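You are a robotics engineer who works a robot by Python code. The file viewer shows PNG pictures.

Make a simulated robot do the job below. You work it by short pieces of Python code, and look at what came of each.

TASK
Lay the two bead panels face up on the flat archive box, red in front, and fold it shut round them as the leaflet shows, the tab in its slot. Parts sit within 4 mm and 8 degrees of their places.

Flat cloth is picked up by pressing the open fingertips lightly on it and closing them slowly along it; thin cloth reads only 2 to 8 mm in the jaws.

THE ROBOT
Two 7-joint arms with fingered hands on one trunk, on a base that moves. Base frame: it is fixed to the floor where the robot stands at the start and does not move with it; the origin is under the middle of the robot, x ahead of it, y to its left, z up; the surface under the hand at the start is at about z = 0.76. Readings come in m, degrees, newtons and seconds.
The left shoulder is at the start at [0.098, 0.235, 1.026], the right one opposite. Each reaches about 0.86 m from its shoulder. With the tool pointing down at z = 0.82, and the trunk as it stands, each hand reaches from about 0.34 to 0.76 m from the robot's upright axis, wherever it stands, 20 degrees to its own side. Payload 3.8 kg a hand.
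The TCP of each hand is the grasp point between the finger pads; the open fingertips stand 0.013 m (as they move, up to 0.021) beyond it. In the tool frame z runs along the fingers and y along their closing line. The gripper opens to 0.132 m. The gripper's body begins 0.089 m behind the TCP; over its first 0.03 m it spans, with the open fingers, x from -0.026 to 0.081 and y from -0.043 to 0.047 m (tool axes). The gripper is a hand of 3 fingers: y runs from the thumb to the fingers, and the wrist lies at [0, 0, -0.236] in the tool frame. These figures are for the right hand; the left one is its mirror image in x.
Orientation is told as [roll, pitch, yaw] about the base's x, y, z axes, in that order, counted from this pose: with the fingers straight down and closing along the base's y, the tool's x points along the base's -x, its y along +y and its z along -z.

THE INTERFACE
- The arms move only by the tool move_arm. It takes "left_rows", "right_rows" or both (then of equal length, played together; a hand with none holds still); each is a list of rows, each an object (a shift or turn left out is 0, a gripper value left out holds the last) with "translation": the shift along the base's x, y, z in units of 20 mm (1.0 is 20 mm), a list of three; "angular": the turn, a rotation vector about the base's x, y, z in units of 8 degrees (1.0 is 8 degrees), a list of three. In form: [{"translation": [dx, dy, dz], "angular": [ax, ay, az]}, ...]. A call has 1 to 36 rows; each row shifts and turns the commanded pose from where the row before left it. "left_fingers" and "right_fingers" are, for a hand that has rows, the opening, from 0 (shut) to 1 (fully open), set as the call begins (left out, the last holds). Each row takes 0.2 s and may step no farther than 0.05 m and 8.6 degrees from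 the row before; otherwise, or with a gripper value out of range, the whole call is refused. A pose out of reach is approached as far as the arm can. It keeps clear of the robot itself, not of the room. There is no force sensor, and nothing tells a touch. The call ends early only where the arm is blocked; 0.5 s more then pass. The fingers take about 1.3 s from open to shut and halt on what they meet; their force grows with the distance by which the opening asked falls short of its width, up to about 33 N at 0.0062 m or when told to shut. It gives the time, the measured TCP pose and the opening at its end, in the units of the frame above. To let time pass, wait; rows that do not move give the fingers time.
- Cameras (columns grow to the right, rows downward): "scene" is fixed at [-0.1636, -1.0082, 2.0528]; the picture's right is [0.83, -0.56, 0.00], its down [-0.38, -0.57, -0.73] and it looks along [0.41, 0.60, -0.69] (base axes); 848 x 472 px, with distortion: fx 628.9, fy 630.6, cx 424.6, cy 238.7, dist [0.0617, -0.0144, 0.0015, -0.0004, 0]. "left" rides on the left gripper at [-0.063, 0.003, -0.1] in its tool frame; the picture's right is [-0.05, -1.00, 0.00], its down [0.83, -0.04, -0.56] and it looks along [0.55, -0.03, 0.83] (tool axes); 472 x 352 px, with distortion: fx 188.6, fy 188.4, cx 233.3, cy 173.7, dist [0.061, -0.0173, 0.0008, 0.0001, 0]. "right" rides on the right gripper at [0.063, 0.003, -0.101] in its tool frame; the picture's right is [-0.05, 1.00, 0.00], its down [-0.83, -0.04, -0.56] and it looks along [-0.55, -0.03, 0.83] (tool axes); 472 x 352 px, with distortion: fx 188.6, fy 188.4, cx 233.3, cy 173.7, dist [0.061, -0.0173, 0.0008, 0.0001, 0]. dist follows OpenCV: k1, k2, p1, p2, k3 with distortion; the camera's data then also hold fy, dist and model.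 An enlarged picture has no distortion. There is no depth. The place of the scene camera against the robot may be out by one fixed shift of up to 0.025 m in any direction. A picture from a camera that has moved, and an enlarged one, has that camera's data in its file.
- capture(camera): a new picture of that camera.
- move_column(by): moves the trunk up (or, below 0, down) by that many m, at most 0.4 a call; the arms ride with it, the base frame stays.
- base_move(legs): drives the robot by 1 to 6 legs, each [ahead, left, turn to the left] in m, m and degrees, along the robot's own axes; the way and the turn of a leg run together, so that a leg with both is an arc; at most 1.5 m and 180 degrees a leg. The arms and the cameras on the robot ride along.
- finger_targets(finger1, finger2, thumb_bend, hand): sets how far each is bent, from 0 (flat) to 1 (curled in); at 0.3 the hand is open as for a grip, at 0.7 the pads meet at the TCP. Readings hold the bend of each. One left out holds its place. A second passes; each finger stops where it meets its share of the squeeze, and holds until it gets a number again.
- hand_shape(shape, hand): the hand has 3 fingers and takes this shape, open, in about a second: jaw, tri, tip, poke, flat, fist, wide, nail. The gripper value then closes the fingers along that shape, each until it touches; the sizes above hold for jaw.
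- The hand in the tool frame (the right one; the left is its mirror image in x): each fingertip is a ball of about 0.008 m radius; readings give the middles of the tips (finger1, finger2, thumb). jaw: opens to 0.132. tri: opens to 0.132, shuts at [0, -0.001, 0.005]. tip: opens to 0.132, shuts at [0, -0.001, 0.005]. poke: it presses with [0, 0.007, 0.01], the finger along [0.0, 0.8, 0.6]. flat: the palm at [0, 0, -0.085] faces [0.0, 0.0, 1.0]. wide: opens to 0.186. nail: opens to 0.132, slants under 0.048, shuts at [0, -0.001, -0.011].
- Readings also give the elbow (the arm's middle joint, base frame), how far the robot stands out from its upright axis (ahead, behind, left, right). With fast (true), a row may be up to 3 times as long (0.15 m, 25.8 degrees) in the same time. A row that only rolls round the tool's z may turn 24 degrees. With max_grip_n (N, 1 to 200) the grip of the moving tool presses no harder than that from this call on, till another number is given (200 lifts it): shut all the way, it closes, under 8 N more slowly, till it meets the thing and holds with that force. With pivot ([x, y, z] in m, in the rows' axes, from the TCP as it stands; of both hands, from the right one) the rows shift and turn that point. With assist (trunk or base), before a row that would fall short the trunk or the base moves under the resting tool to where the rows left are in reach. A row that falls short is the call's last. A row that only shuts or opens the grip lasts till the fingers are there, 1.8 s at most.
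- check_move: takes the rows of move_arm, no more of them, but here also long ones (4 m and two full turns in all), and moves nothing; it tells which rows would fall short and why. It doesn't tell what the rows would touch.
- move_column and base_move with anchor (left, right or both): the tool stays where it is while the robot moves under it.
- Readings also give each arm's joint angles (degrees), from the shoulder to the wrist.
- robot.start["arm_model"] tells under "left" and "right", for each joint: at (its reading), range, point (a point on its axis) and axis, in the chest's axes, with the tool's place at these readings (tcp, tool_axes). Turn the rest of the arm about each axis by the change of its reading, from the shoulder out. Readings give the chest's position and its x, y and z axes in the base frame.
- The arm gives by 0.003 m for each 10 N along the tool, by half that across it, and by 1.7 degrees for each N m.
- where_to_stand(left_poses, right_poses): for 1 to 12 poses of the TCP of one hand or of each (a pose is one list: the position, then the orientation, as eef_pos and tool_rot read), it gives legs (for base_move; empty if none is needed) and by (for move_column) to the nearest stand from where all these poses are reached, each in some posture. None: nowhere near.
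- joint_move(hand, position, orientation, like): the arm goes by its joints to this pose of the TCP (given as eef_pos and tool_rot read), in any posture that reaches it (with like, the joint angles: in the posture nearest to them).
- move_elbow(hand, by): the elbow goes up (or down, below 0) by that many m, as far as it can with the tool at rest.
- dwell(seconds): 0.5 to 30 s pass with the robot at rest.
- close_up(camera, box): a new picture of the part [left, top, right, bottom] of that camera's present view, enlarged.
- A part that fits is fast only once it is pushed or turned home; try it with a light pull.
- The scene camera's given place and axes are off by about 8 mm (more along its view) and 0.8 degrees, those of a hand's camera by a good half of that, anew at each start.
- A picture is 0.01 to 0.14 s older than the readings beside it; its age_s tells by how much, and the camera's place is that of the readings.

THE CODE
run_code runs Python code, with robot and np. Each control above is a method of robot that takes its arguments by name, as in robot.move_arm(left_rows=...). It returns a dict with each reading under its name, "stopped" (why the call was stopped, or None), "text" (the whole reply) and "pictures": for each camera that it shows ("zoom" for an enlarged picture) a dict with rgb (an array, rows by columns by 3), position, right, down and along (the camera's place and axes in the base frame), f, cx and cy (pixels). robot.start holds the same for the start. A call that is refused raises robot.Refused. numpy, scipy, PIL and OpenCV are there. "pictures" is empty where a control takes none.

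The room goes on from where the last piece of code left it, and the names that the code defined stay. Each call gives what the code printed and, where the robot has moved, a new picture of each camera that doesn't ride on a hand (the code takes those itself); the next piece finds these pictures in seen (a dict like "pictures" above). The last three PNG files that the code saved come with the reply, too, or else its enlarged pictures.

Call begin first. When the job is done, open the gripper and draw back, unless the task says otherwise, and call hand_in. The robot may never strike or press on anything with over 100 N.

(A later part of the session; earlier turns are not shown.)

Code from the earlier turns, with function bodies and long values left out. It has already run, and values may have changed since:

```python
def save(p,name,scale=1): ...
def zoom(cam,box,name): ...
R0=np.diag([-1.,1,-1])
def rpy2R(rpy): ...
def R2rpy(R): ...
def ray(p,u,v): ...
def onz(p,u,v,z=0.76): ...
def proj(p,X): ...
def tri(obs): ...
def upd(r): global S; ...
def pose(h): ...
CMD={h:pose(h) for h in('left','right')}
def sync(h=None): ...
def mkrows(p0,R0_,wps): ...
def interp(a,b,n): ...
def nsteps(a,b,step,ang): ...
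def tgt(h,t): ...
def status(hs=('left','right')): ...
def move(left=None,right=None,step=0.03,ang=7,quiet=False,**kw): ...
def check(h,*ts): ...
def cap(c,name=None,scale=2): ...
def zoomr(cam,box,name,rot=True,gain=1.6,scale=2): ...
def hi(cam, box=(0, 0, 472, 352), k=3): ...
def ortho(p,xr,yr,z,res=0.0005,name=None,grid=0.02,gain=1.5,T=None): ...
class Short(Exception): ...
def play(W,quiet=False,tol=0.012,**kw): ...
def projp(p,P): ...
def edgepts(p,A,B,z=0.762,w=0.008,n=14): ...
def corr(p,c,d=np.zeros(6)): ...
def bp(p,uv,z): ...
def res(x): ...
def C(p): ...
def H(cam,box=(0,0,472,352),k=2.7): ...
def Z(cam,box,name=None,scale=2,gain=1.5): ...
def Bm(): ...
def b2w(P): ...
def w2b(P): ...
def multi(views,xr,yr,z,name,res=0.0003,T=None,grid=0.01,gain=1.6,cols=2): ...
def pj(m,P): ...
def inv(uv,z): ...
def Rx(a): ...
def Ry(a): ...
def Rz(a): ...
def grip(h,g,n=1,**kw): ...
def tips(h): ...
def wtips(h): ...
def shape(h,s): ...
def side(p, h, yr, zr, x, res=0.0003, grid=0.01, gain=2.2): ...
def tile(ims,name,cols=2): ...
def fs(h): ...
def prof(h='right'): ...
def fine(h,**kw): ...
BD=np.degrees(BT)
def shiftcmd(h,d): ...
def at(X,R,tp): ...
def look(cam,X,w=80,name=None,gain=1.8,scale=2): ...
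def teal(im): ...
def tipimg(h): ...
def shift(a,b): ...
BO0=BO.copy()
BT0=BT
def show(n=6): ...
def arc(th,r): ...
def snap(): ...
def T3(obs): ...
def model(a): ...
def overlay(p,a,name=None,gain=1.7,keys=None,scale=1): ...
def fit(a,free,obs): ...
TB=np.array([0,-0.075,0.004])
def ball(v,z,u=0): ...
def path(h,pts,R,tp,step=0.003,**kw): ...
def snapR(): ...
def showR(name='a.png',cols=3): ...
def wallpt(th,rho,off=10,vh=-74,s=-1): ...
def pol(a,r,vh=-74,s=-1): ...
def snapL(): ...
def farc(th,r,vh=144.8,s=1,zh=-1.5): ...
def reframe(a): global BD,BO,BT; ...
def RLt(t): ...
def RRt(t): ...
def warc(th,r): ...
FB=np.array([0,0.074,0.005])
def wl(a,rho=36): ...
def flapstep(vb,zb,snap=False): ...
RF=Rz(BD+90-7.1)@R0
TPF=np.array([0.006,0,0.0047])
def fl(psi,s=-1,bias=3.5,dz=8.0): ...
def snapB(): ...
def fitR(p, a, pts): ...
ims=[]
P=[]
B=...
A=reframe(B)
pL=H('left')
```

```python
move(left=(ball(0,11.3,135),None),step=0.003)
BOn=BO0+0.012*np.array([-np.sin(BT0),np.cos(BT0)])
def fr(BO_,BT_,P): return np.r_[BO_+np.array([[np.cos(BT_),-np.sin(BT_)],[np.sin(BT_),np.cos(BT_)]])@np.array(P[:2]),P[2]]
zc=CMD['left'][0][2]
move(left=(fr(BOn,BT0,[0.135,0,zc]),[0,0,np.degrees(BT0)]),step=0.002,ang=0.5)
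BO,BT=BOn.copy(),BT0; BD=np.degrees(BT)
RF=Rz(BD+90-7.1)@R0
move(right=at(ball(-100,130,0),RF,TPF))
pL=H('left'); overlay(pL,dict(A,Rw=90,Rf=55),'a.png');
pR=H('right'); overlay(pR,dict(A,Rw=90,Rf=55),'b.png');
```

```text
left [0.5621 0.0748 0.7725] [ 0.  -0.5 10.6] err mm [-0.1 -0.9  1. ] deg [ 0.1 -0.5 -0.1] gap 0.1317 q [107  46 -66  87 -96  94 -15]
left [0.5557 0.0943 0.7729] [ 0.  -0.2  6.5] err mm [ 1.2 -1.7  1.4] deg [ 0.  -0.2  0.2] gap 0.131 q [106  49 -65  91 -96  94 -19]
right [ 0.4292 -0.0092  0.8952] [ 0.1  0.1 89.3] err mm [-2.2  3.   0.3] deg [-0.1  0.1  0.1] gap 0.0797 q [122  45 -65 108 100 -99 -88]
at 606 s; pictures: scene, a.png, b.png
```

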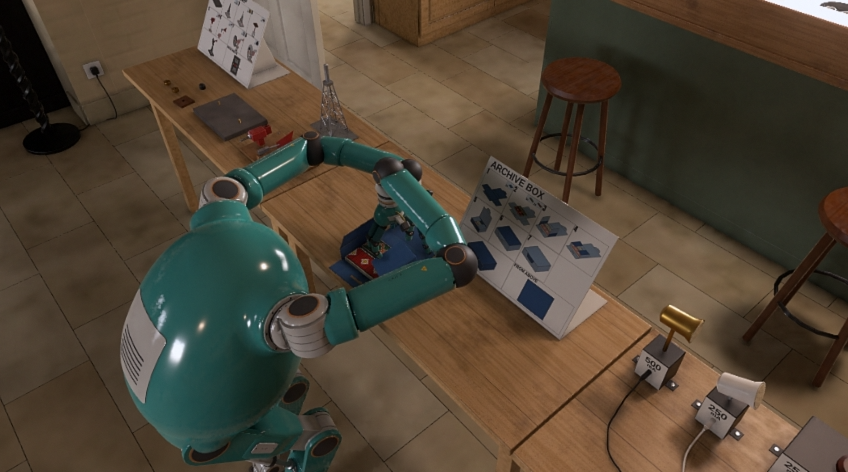

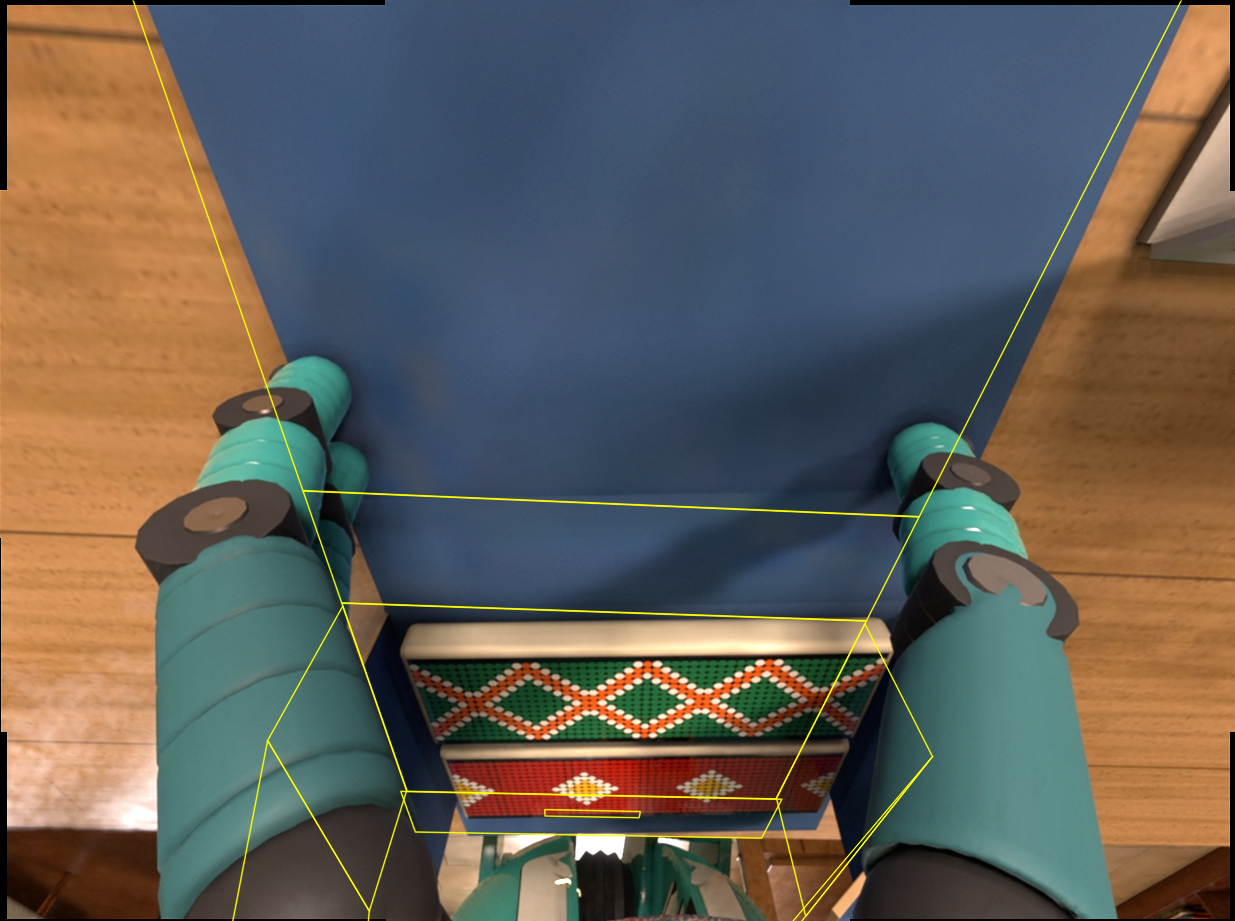

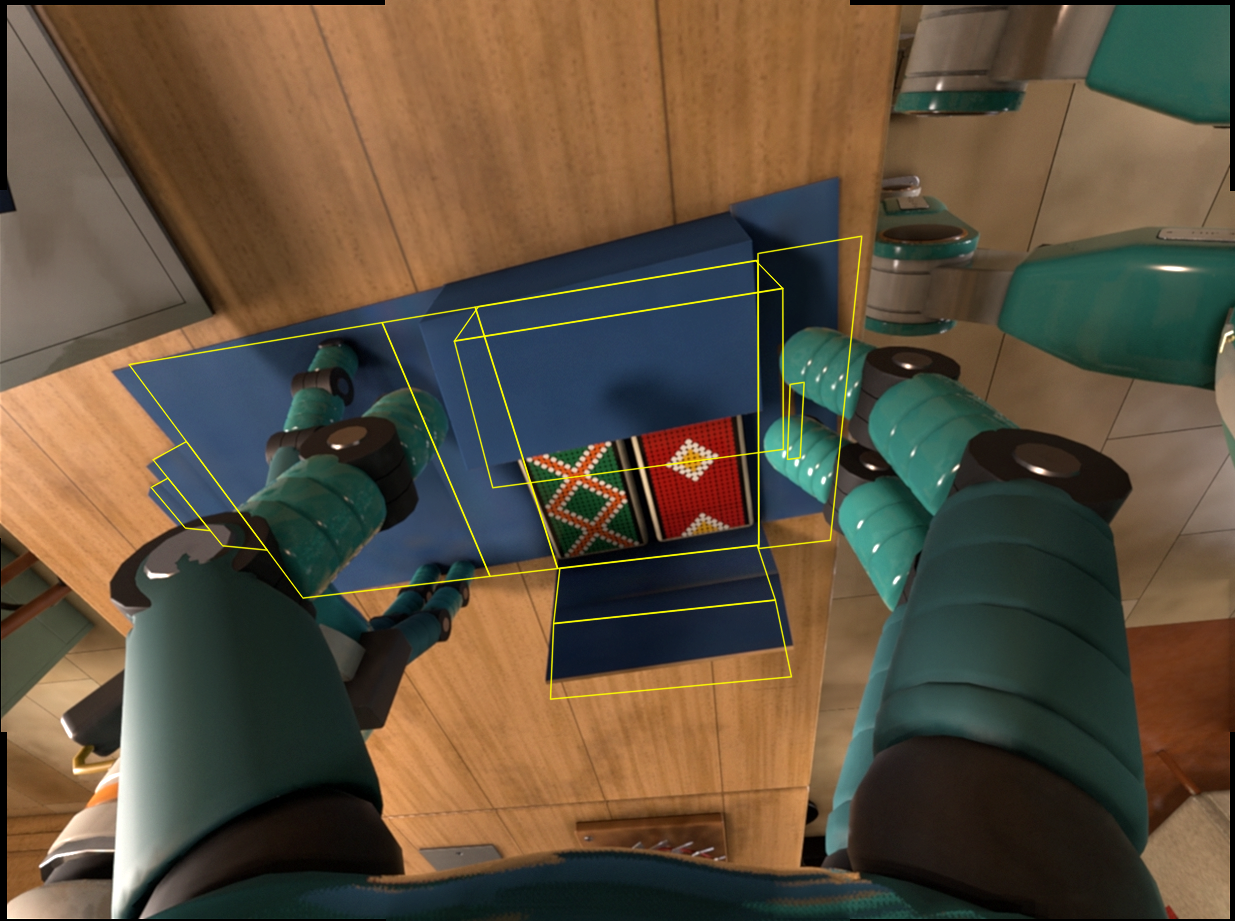

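```python
B=fit(dict(A,Rw=90,Rf=55),['du','dv','yaw','Rw','Rf','Lw','Lf'],[(pR,'F',2,(838,177)),(pR,'F',1,(732,204)),(pR,'lid',2,(113,372)),(pR,'Rf',0,(751,240)),(pR,'Rf',1,(421,323)),(pR,'Rf',3,(760,412)),(pR,'Rf',2,(469,469)),(pR,'Lf',3,(792,645)),(pR,'Lf',2,(546,681)),(pR,'Lf',0,(778,573)),(pL,'Lw',1,(387,613))])
A=reframe(B); RF=Rz(BD+90-7.1)@R0
move(left=(CMD['left'][0]+[0,0,0.012],None),step=0.004,quiet=True)
move(left=(ball(0,22,140),[0,0,BD]),step=0.005,quiet=True)
move(left=(ball(0,9.5,140),None),step=0.003)
print(model(A)['Rf']*1000-[0,0,760.2])
```

```text
{'du': 4.6, 'dv': -17.2, 'yaw': 4.3, 'Rw': 94.4, 'Rf': 53.1, 'Lw': 87.8, 'Lf': 20.4} res [ 1 -2 -3 -1 -1 -2  1  1 -1  0  2 -2  1  0  2  0 -1  0  1  0 -4 -2]
frame [0.4268 0.0646] 10.577361067454902 moved [ 5.141  -4.6659] 4.3
left [0.5647 0.0901 0.7737] [ 0.1 -0.3 10.5] err mm [ 0.3 -0.2  4. ] deg [ 0.2 -0.3 -0.1] gap 0.132 q [106  47 -67  87 -96  92 -17]
[[-64.     -84.1627  43.3718]
 [ 64.     -84.1627  43.3718]
 [ 56.     -33.8966  75.3949]
 [-56.     -33.8966  75.3949]]
at 610 s; pictures: scene
```

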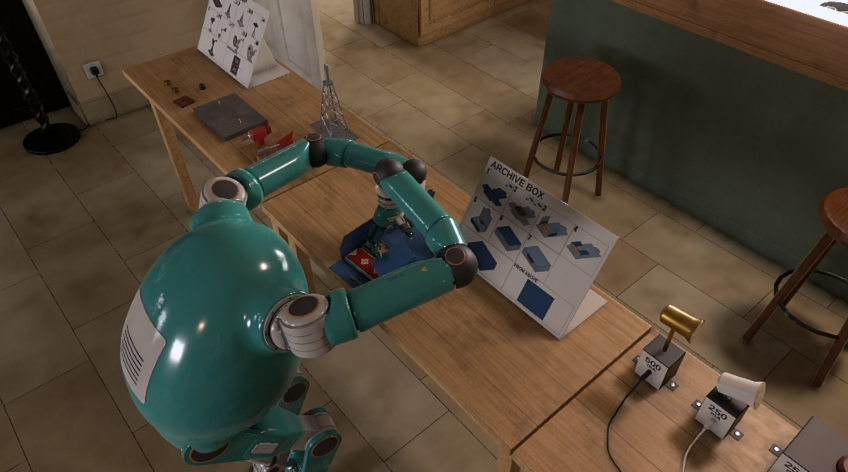

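```python
def fp(psi,d,w=90,s=-1,off=9.3):
    t=np.radians(psi); wv=87.5+43.5*np.cos(np.radians(w)); wz=43.5*np.sin(np.radians(w))
    return ball(s*(wv-d*np.sin(t)+off*np.cos(t)),wz+d*np.cos(t)+off*np.sin(t))
shiftcmd('right',[-0.5,2,0])
path('right',[fp(45,52,94)],RF,TPF,step=0.01,quiet=True)
path('right',[fp(57,52,94),fp(65,50,93),fp(75,48,91),fp(85,46,89)],RF,TPF,quiet=True)
p1=H('right',k=2.0)
path('right',[fp(95,44,88),fp(103,43,88)],RF,TPF,quiet=True)
p2=H('right',k=2.0)
overlay(p1,dict(A,Rw=89,Rf=86),'a.png');overlay(p2,dict(A,Rw=88,Rf=105),'b.png'); Z('left',[170,200,370,349],'c.png',scale=1);
```

```text
at 616 s; pictures: scene, a.png, b.png, c.png
```

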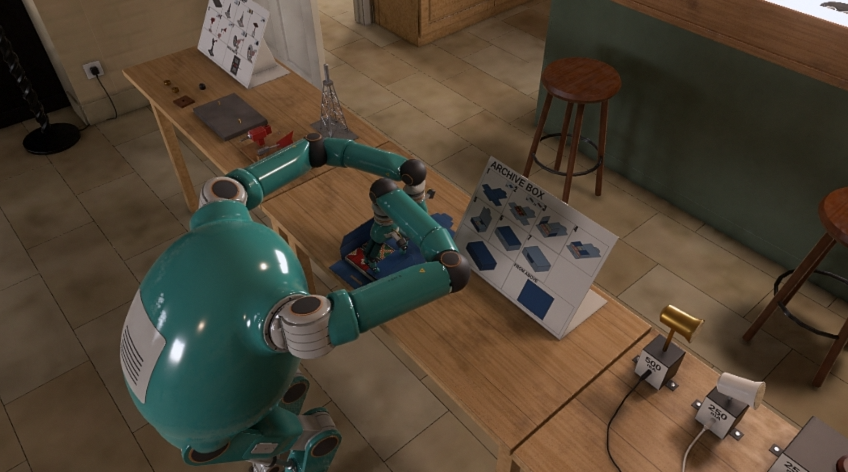

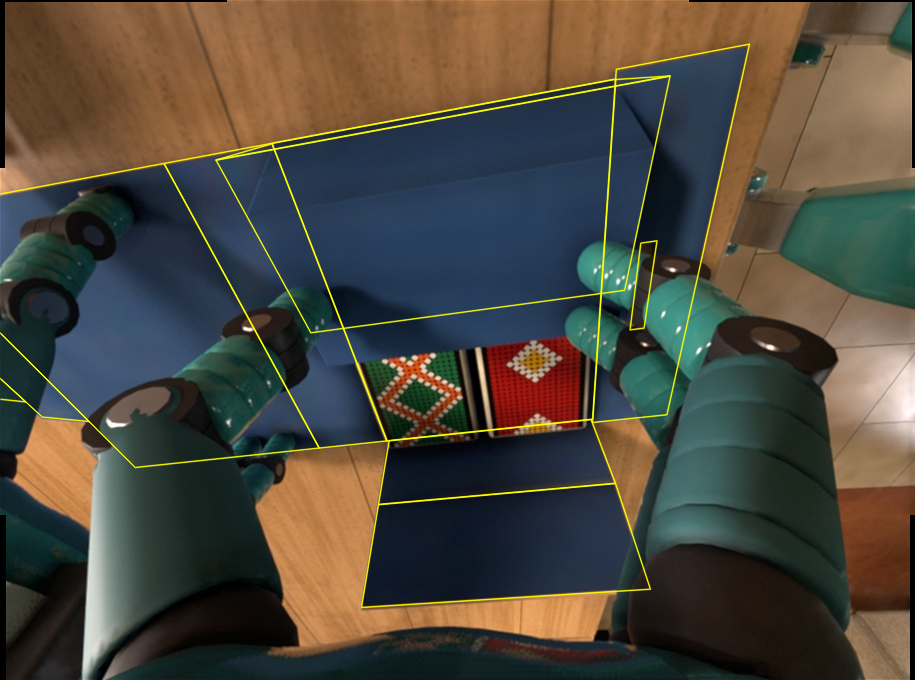

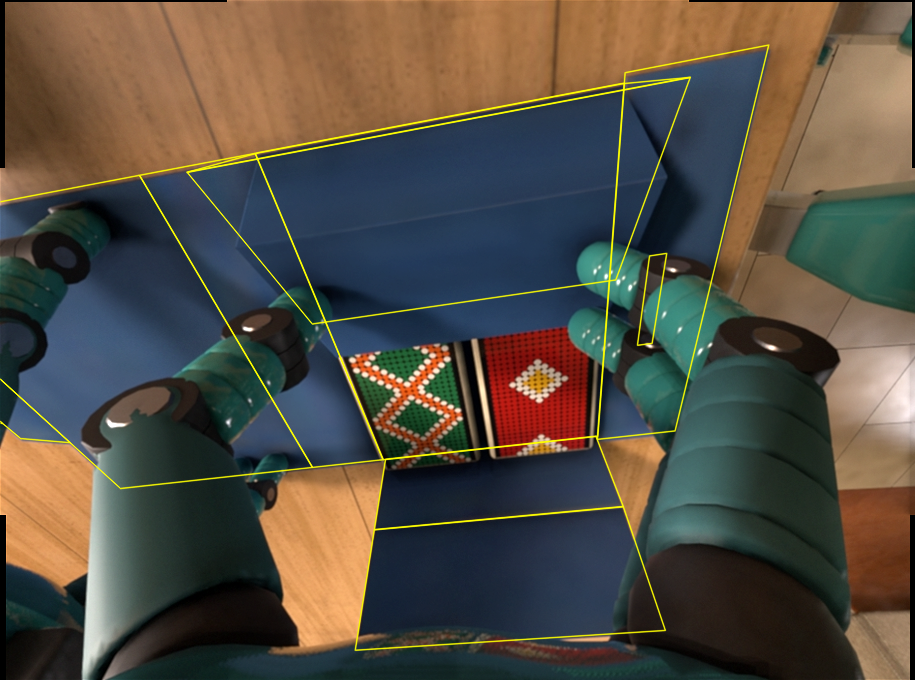

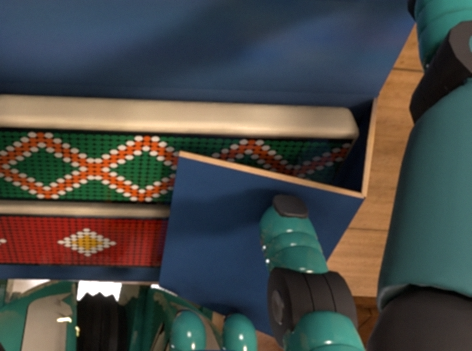

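```python
path('right',[ball(-47,60),ball(-52,100)],RF,TPF,step=0.008,quiet=True)
RT=Rz(BD)@Ry(-4)@Rz(90)@R0
print(RT@TB,RT@FB)
move(right=at(ball(-50,105,25),RT,TB),right_fingers=1)
upd(robot.dwell(seconds=1)); print(np.round(w2b(wtips('right'))*1000-[0,0,760.2],1))
pR=H('right'); overlay(pR,dict(A,Rw=94,Rf=60),'a.png'); pL=Z('left',[170,200,370,349],'c.png',scale=2);
```

```text
[0.0738 0.0138 0.0012] [-0.0722 -0.0135 -0.0101]
right [0.3887 0.0076 0.864 ] [ -4.1  -0.2 100.7] err mm [2.  1.3 0. ] deg [ 0.2 -0.1  0.1] gap 0.1318 q [119  41 -66 119  94 -96 -87]
[[-121.2  -61.4   93.7]
 [-121.9  -37.2   93.8]
 [  27.5  -48.3  104.1]]
at 620 s; pictures: scene, a.png, c.png
```

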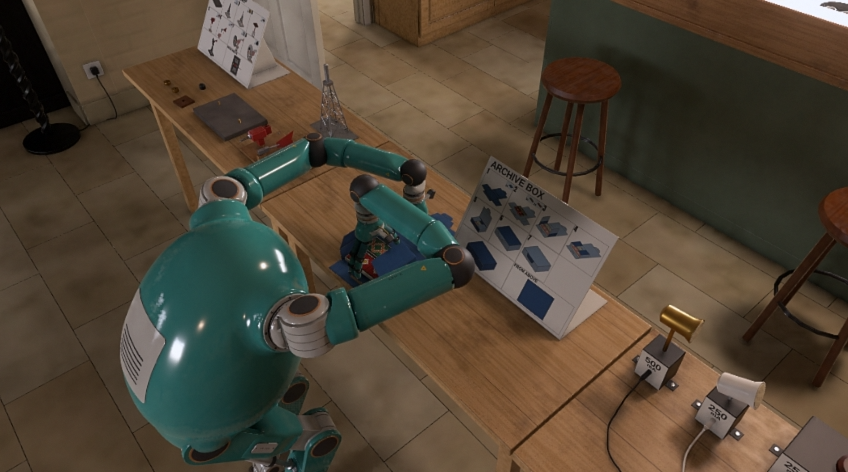

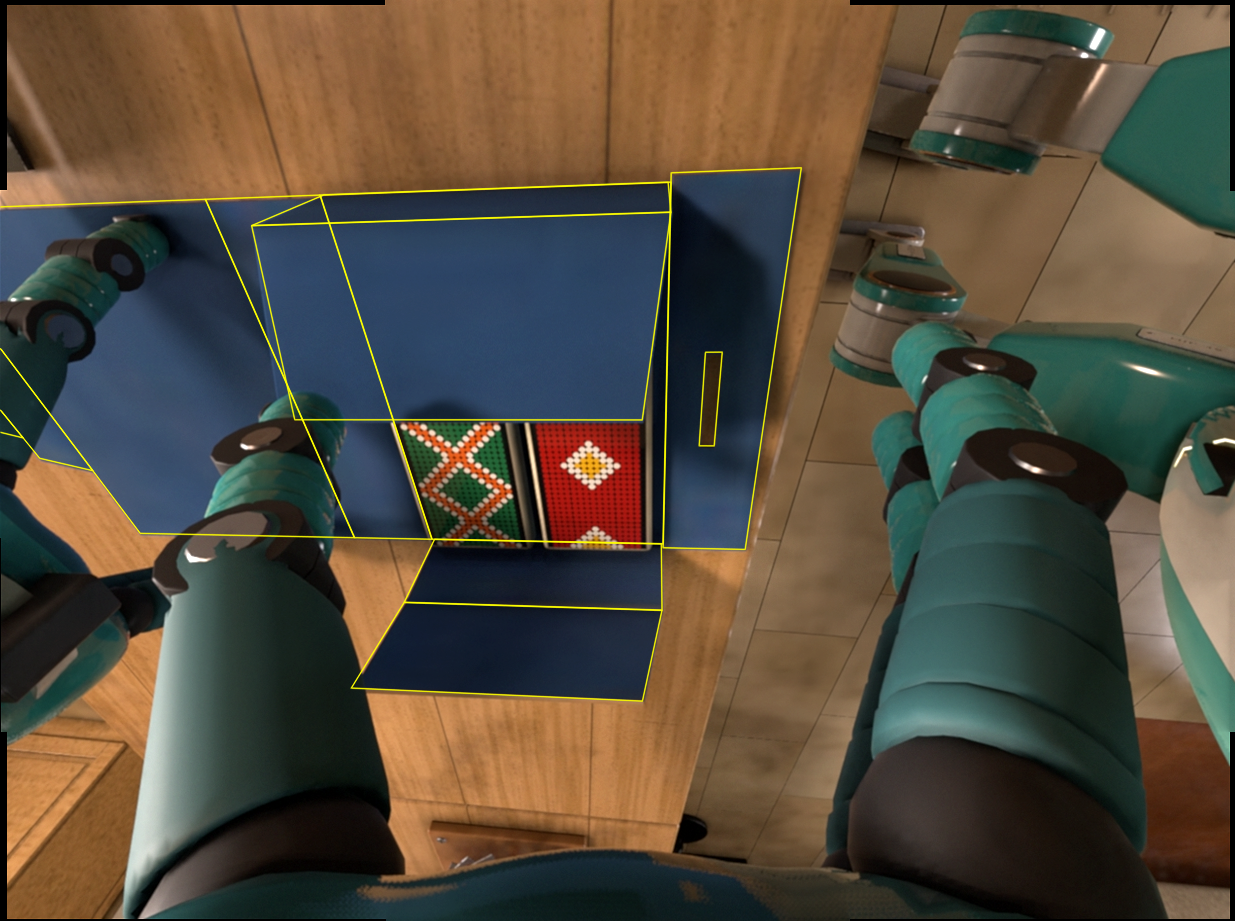

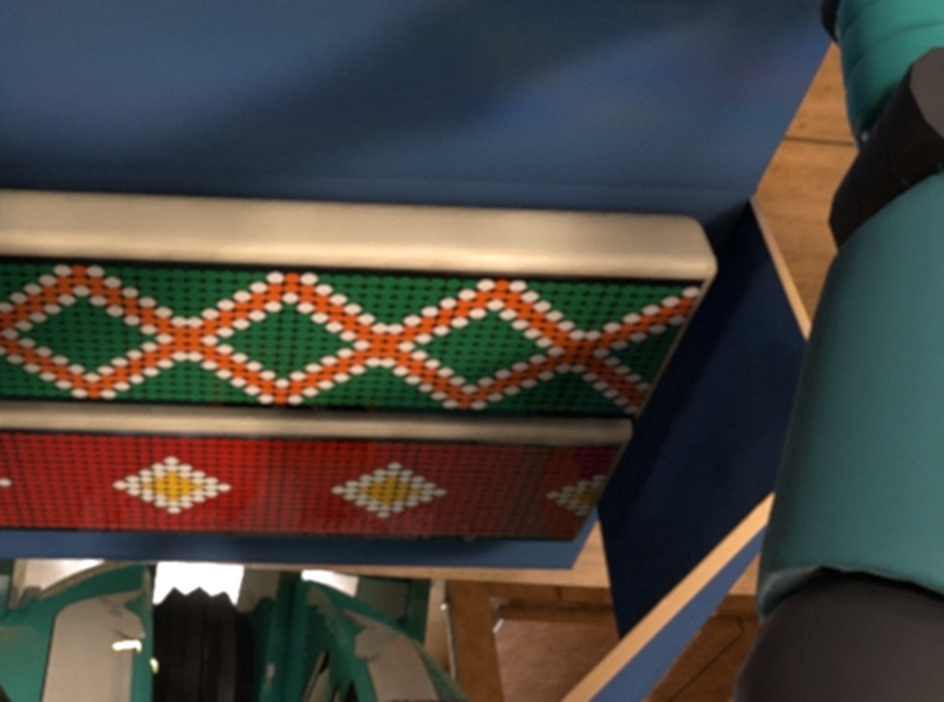

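```python
def fpu(psi,d,w=90,s=-1,off=9.7,u=25): return fp(psi,d,w,s,off)+Bm()@[u/1000,0,0]
ims=[]
def snapB(): ims.append(Z('left',[170,200,370,349])['rgb'])
path('right',[fpu(50,53,93)],RT,TB,step=0.01,quiet=True)
path('right',[fpu(60,53,93),fpu(68,51,92),fpu(77,49,90),fpu(85,47,88)],RT,TB,quiet=True); snapB()
path('right',[fpu(95,45,87),fpu(103,44,87)],RT,TB,quiet=True); snapB()
p2=H('right',k=2.0); overlay(p2,dict(A,Rw=88,Rf=105),'b.png'); showR(cols=2)
```

```text
at 626 s; pictures: scene, b.png, a.png
```

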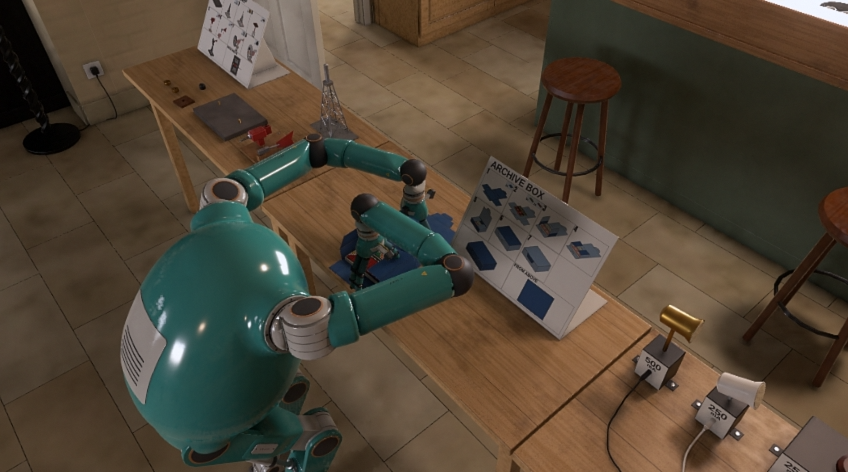

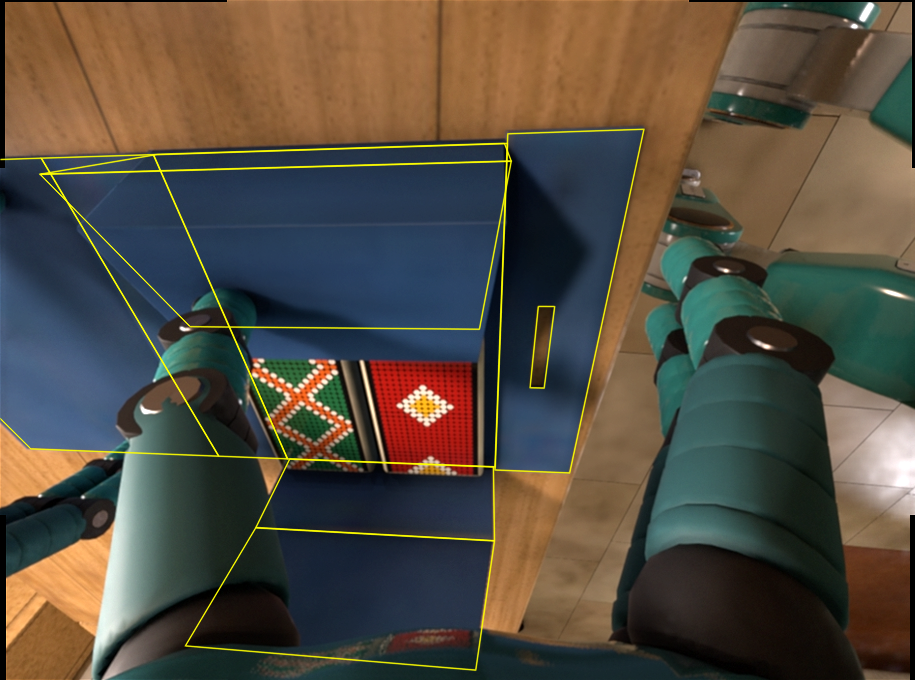

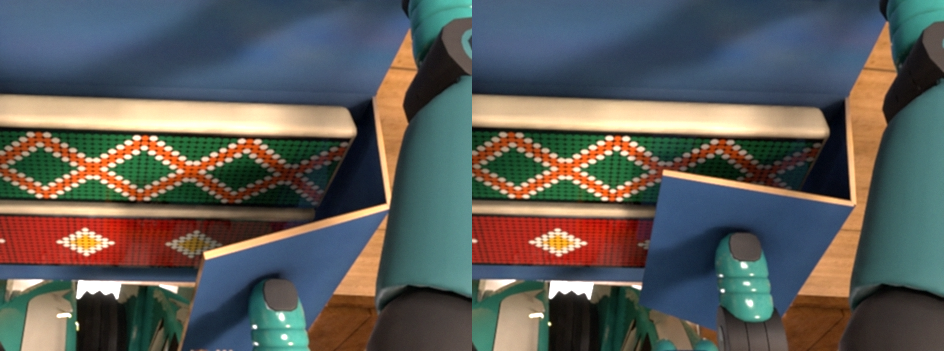

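```python
fit(dict(A,Rw=105,Rf=90),['Rw','Rf'],[(p2,'Rf',0,(500,222)),(p2,'Rf',1,(77,229)),(p2,'Rf',3,(477,360))])
ims=[];P=[]
for v,z in [(-52,43),(-58,44),(-64,45)]:
    path('right',[ball(v,z,25)],RT,TB,step=0.002,quiet=True); p=Z('left',[170,200,370,349]); P.append(p); ims.append(p['rgb'])
showR(); p2=H('right',k=2.0); overlay(p2,dict(A,Rw=95,Rf=105),'b.png');
```

```text
{'du': 0, 'dv': 0, 'yaw': 0, 'Rw': 108.8, 'Rf': 83.6, 'Lw': 87.8, 'Lf': 20.4} res [ 8 -1  4 -2  2  0]
at 630 s; pictures: scene, a.png, b.png
```

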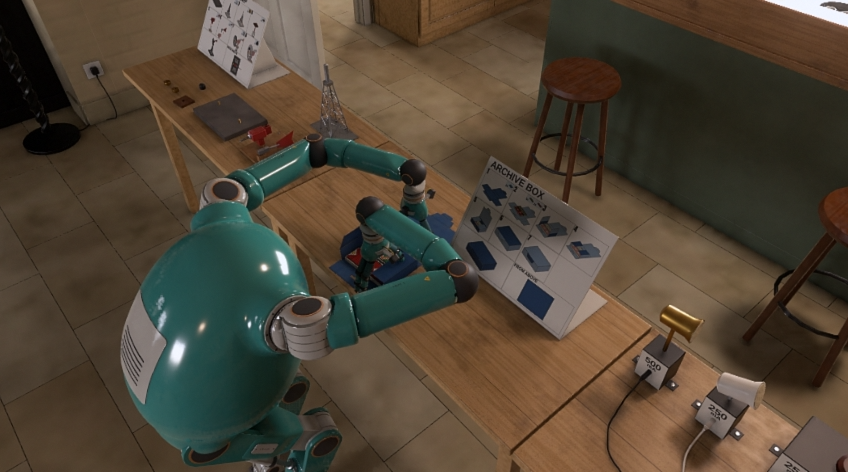

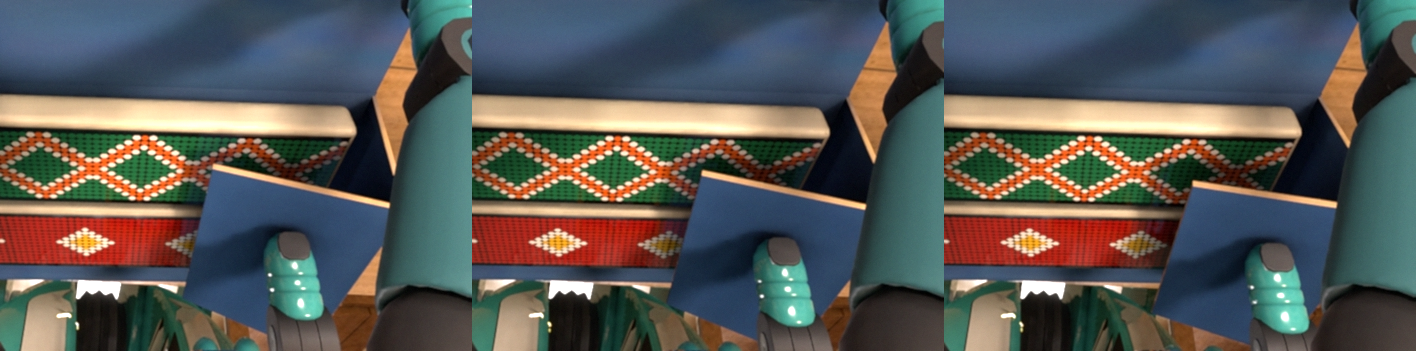

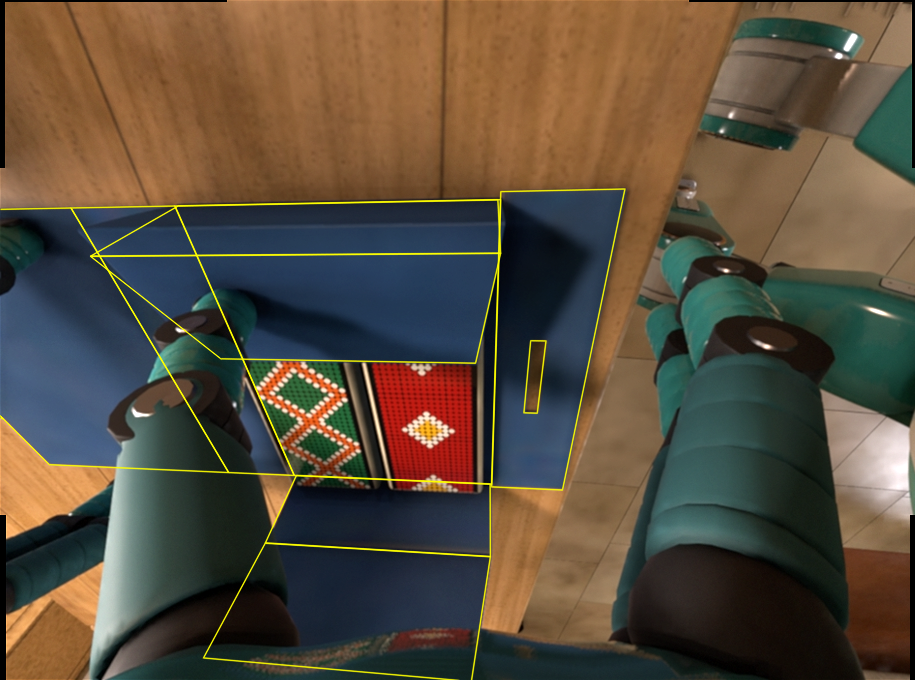

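```python
fit(dict(A,Rw=90,Rf=100),['Rw','Rf'],[(p2,'Rf',0,(499,222)),(p2,'Rf',1,(80,228)),(p2,'Rf',3,(477,361))])
path('right',[ball(-64,40.5,25)],RT,TB,step=0.002,quiet=True)
p2=H('right',k=2.0); overlay(p2,dict(A,Rw=86,Rf=114),'b.png'); Z('left',[170,200,370,349],'c.png',scale=1)
upd(robot.dwell(seconds=15))
path('right',[ball(-62,50,25),ball(-60,75,25)],RT,TB,step=0.004,quiet=True)
upd(robot.dwell(seconds=1))
pR=H('right',k=2.0); overlay(pR,dict(A,Rw=90,Rf=90),'a.png');
```

```text
{'du': 0, 'dv': 0, 'yaw': 0, 'Rw': 84.0, 'Rf': 109.0, 'Lw': 87.8, 'Lf': 20.4} res [ 2  1 -6  1 -2  0]
at 650 s; pictures: scene, b.png, c.png, a.png
```

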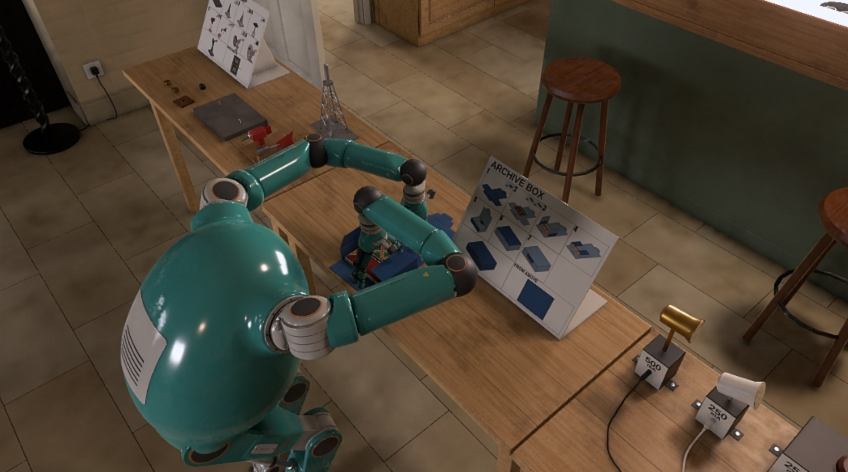

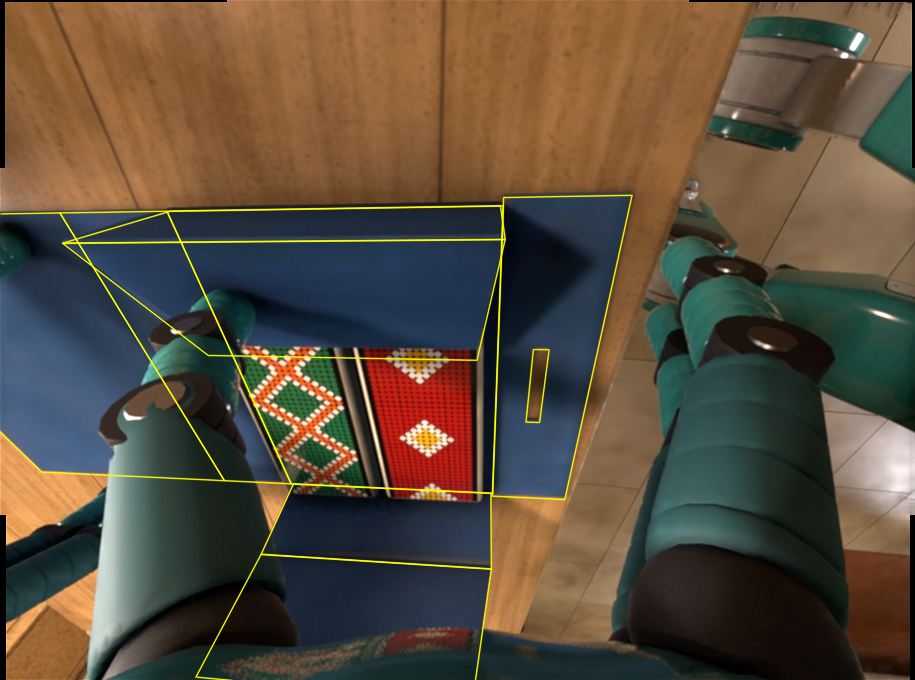

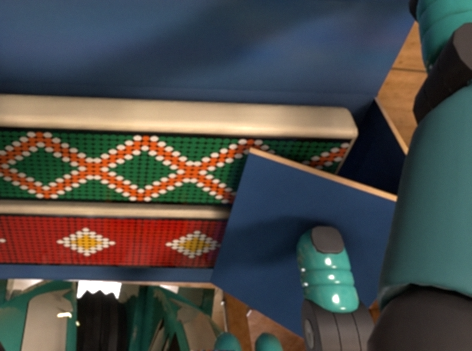

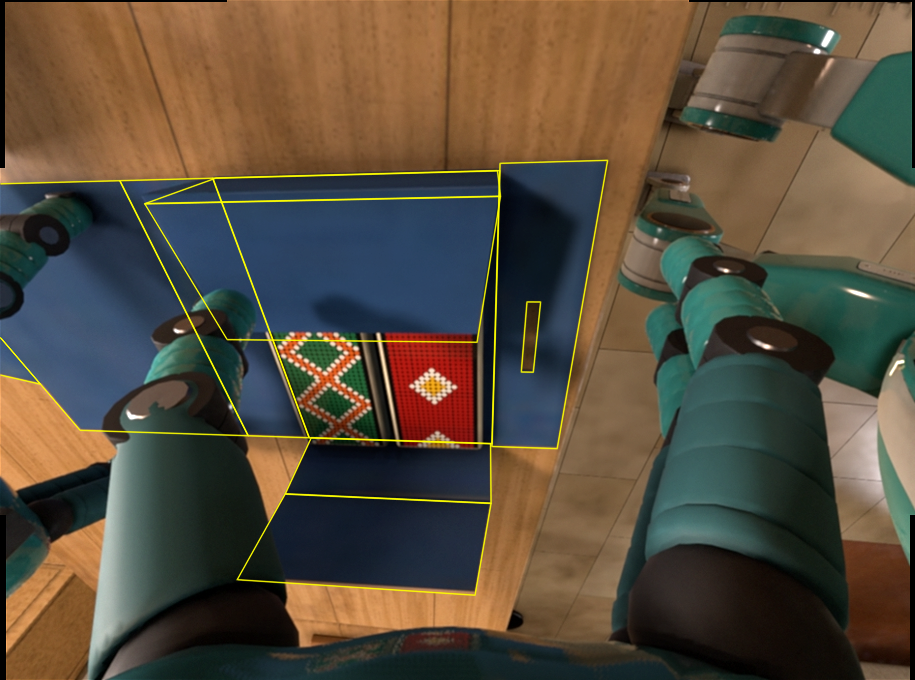

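```python
pL=Z('left',[170,200,370,349]); overlay(pL,dict(A,Rw=90,Rf=90),'a.png',scale=2,keys=['Rw','Rf','B','F']);
```

```text
at 650 s; pictures: a.png
```

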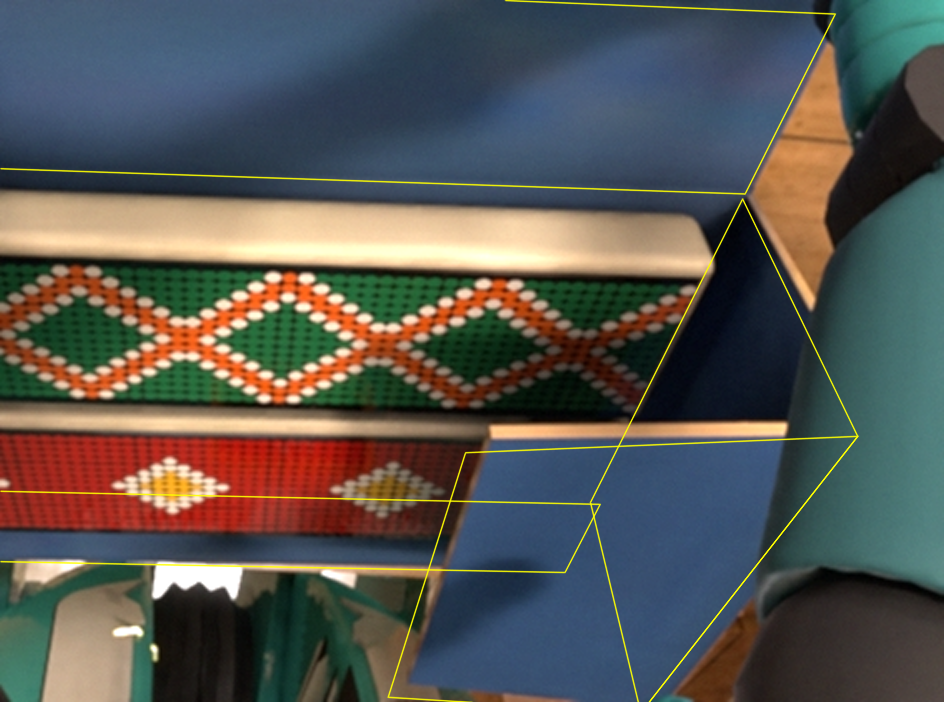

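```python
B=fit(dict(A,Rw=90,Rf=90),['du','dv','Rw','Rf'],[(pL,'Rw',1,(375,99)),(pL,'Rf',2,(244.5,216)),(pL,'Rf',3,(204.5,338.5)),(pR,'Rf',0,(499,188)),(pR,'Rf',3,(477,334)),(pR,'F',2,(607,160)),(pR,'F',3,(557,447))])
A.update(Rw=B['Rw'],Rf=B['Rf'])
RTL=Rz(BD)@Ry(-4)@Rz(90)@R0
move(right=at(ball(-120,140,25),RT,TB),left=(CMD['left'][0]+[0,0,0.015],None),step=0.008,quiet=True)
move(left=(ball(0,130,160),None),step=0.02)
upd(robot.dwell(seconds=1))
pL=H('left',(100,120,380,352)); overlay(pL,A,'a.png',scale=1.5);
```

```text
{'du': 0.4, 'dv': -0.8, 'yaw': 0, 'Rw': 86.5, 'Rf': 96.1, 'Lw': 87.8, 'Lf': 20.4} res [-2 -1 -2  0 -4  2  0 -3 -1 -3  0 -2 -1  0]
left [0.5848 0.0933 0.89  ] [ 0.  -0.1 10.6] err mm [ 0.7 -0.7 -0.2] deg [ 0.  -0.1  0. ] gap 0.1312 q [119  48 -64  80 -87 102 -21]
at 655 s; pictures: scene, a.png
```

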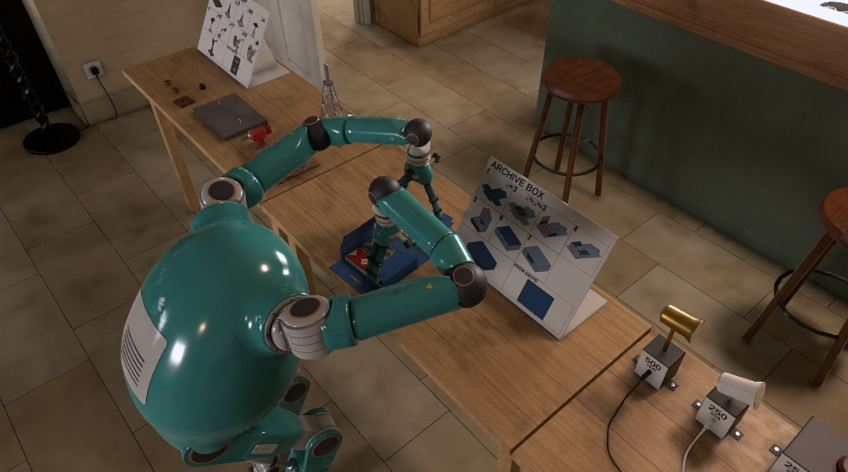

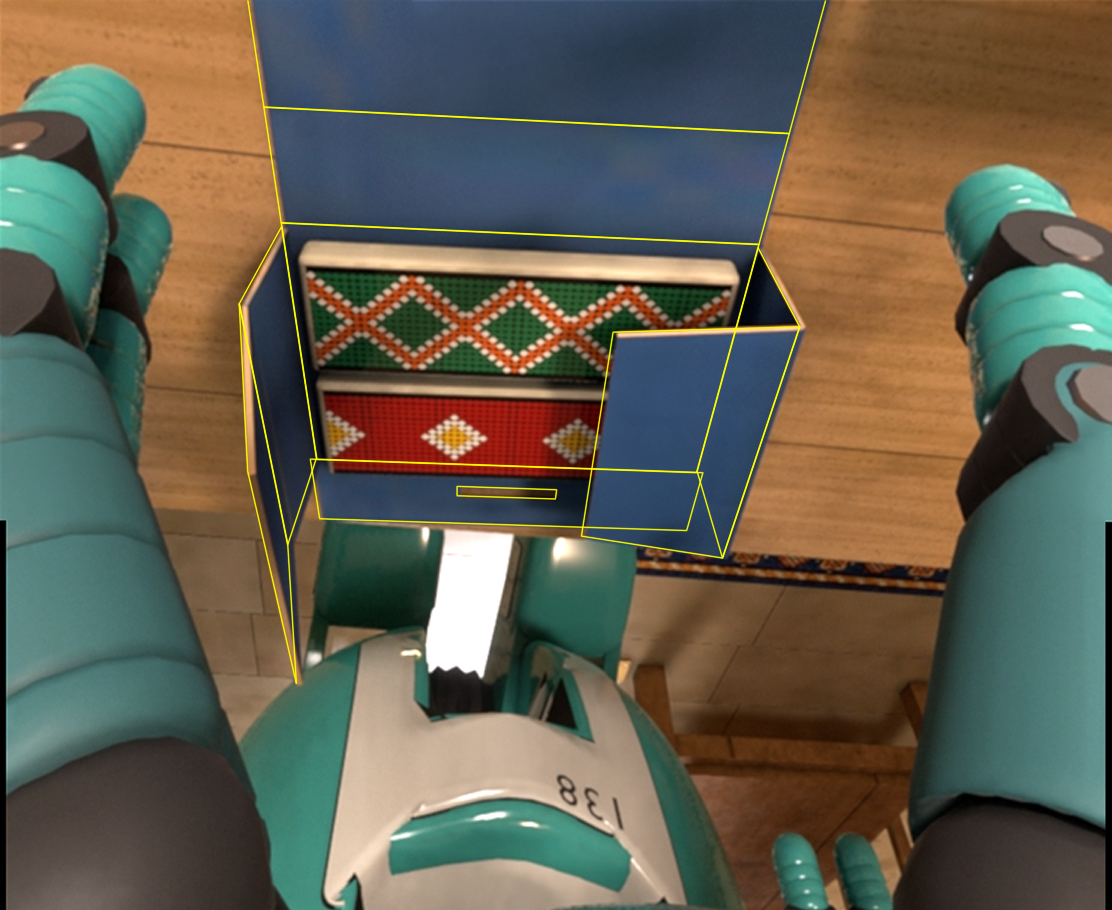

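```python
move(left=(ball(0,22,150),[0,0,BD]),step=0.02,quiet=True)
move(left=(ball(0,9.5,150),None),step=0.003)
def flu(psi,bias=3,u=15): return fl(psi,1,bias,9.0)+Bm()@[u/1000,0,0]
path('right',[ball(0,140,15),ball(74,135,15),ball(74,112,15)],RT,TB,step=0.015)
ims=[]
def snapB(): ims.append(Z('left',[100,200,300,349])['rgb'])
path('right',[flu(p) for p in (20,25,30,35,40,45)],RT,TB,quiet=True); snapB()
path('right',[flu(p) for p in (50,55,60,65)],RT,TB,quiet=True); snapB()
path('right',[ball(39,66,15),ball(41,55,15)],RT,TB,quiet=True); snapB()
showR(); p2=H('right',k=2.0); overlay(p2,dict(A,Lw=105,Lf=65),'b.png');
```

```text
left [0.5763 0.0913 0.7732] [ 0.  -0.2 10.6] err mm [ 2.1 -0.9  3.5] deg [ 0.  -0.2  0. ] gap 0.1302 q [108  47 -68  85 -95  92 -18]
right [0.3532 0.1265 0.8703] [ -4.    0.  100.7] err mm [-0.9  0.2 -0.7] deg [-0.   0.   0.1] gap 0.1315 q [130  21 -70 102  96 -94 -81]
at 669 s; pictures: scene, a.png, b.png
```

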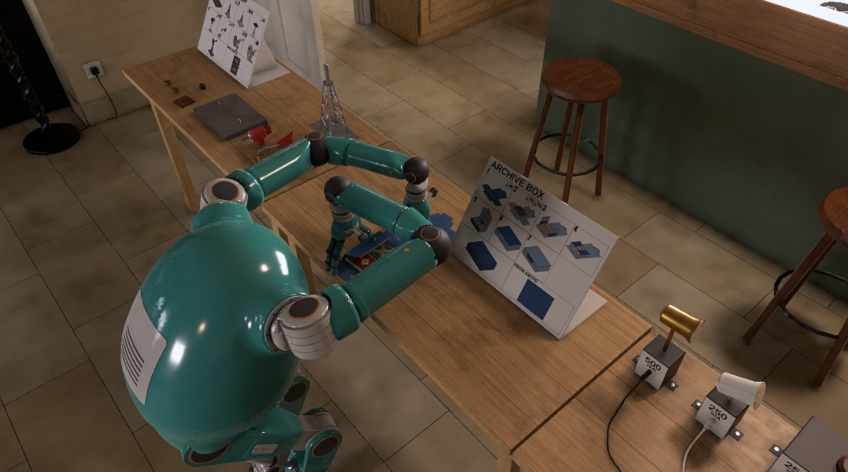

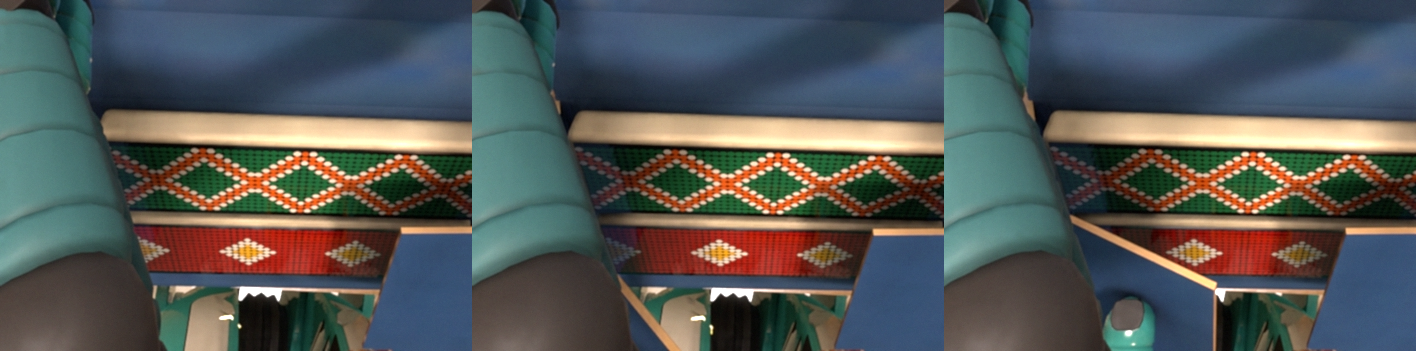

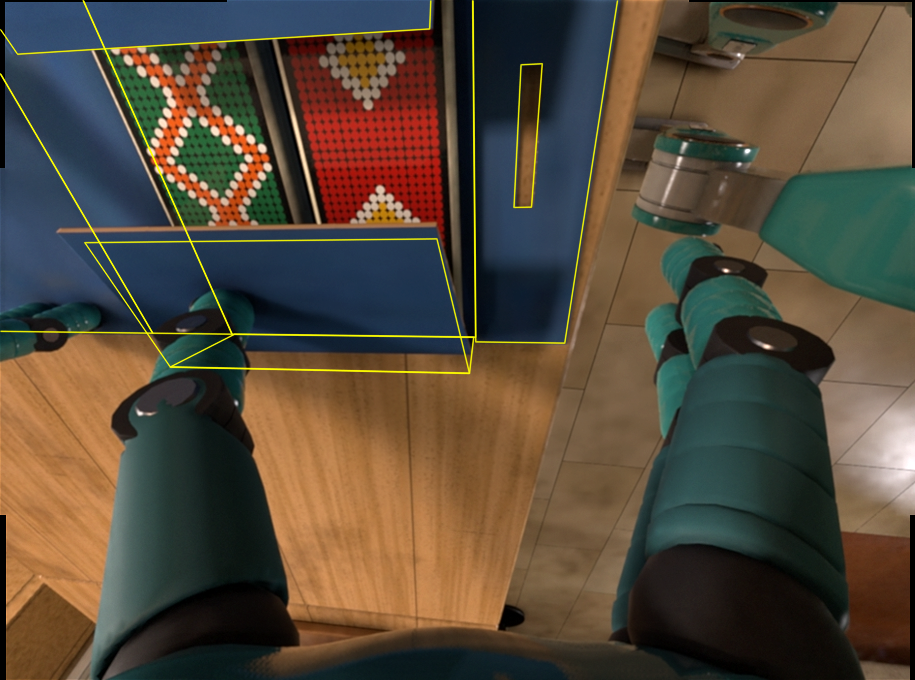

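```python
fit(dict(A,Lw=110,Lf=55),['Lw','Lf'],[(p2,'Lf',0,(466,354)),(p2,'Lf',2,(58,233)),(p2,'Lf',3,(437,227))])
path('right',[ball(43,47,15),ball(45,42,15)],RT,TB,step=0.002,quiet=True); p1=H('right',k=2.0)
path('right',[ball(52,42.5,15),ball(58,43.5,15)],RT,TB,step=0.002,quiet=True); p2=H('right',k=2.0)
tile([overlay(p1,dict(A,Lw=110,Lf=80))[:500,:650],overlay(p2,dict(A,Lw=95,Lf=100))[:500,:650]],'a.png')
```

```text
{'du': 0, 'dv': 0, 'yaw': 0, 'Rw': 86.5, 'Rf': 96.1, 'Lw': 114.9, 'Lf': 47.3} res [ 3  1  0 -1 -4  0]
at 673 s; pictures: scene, a.png
```

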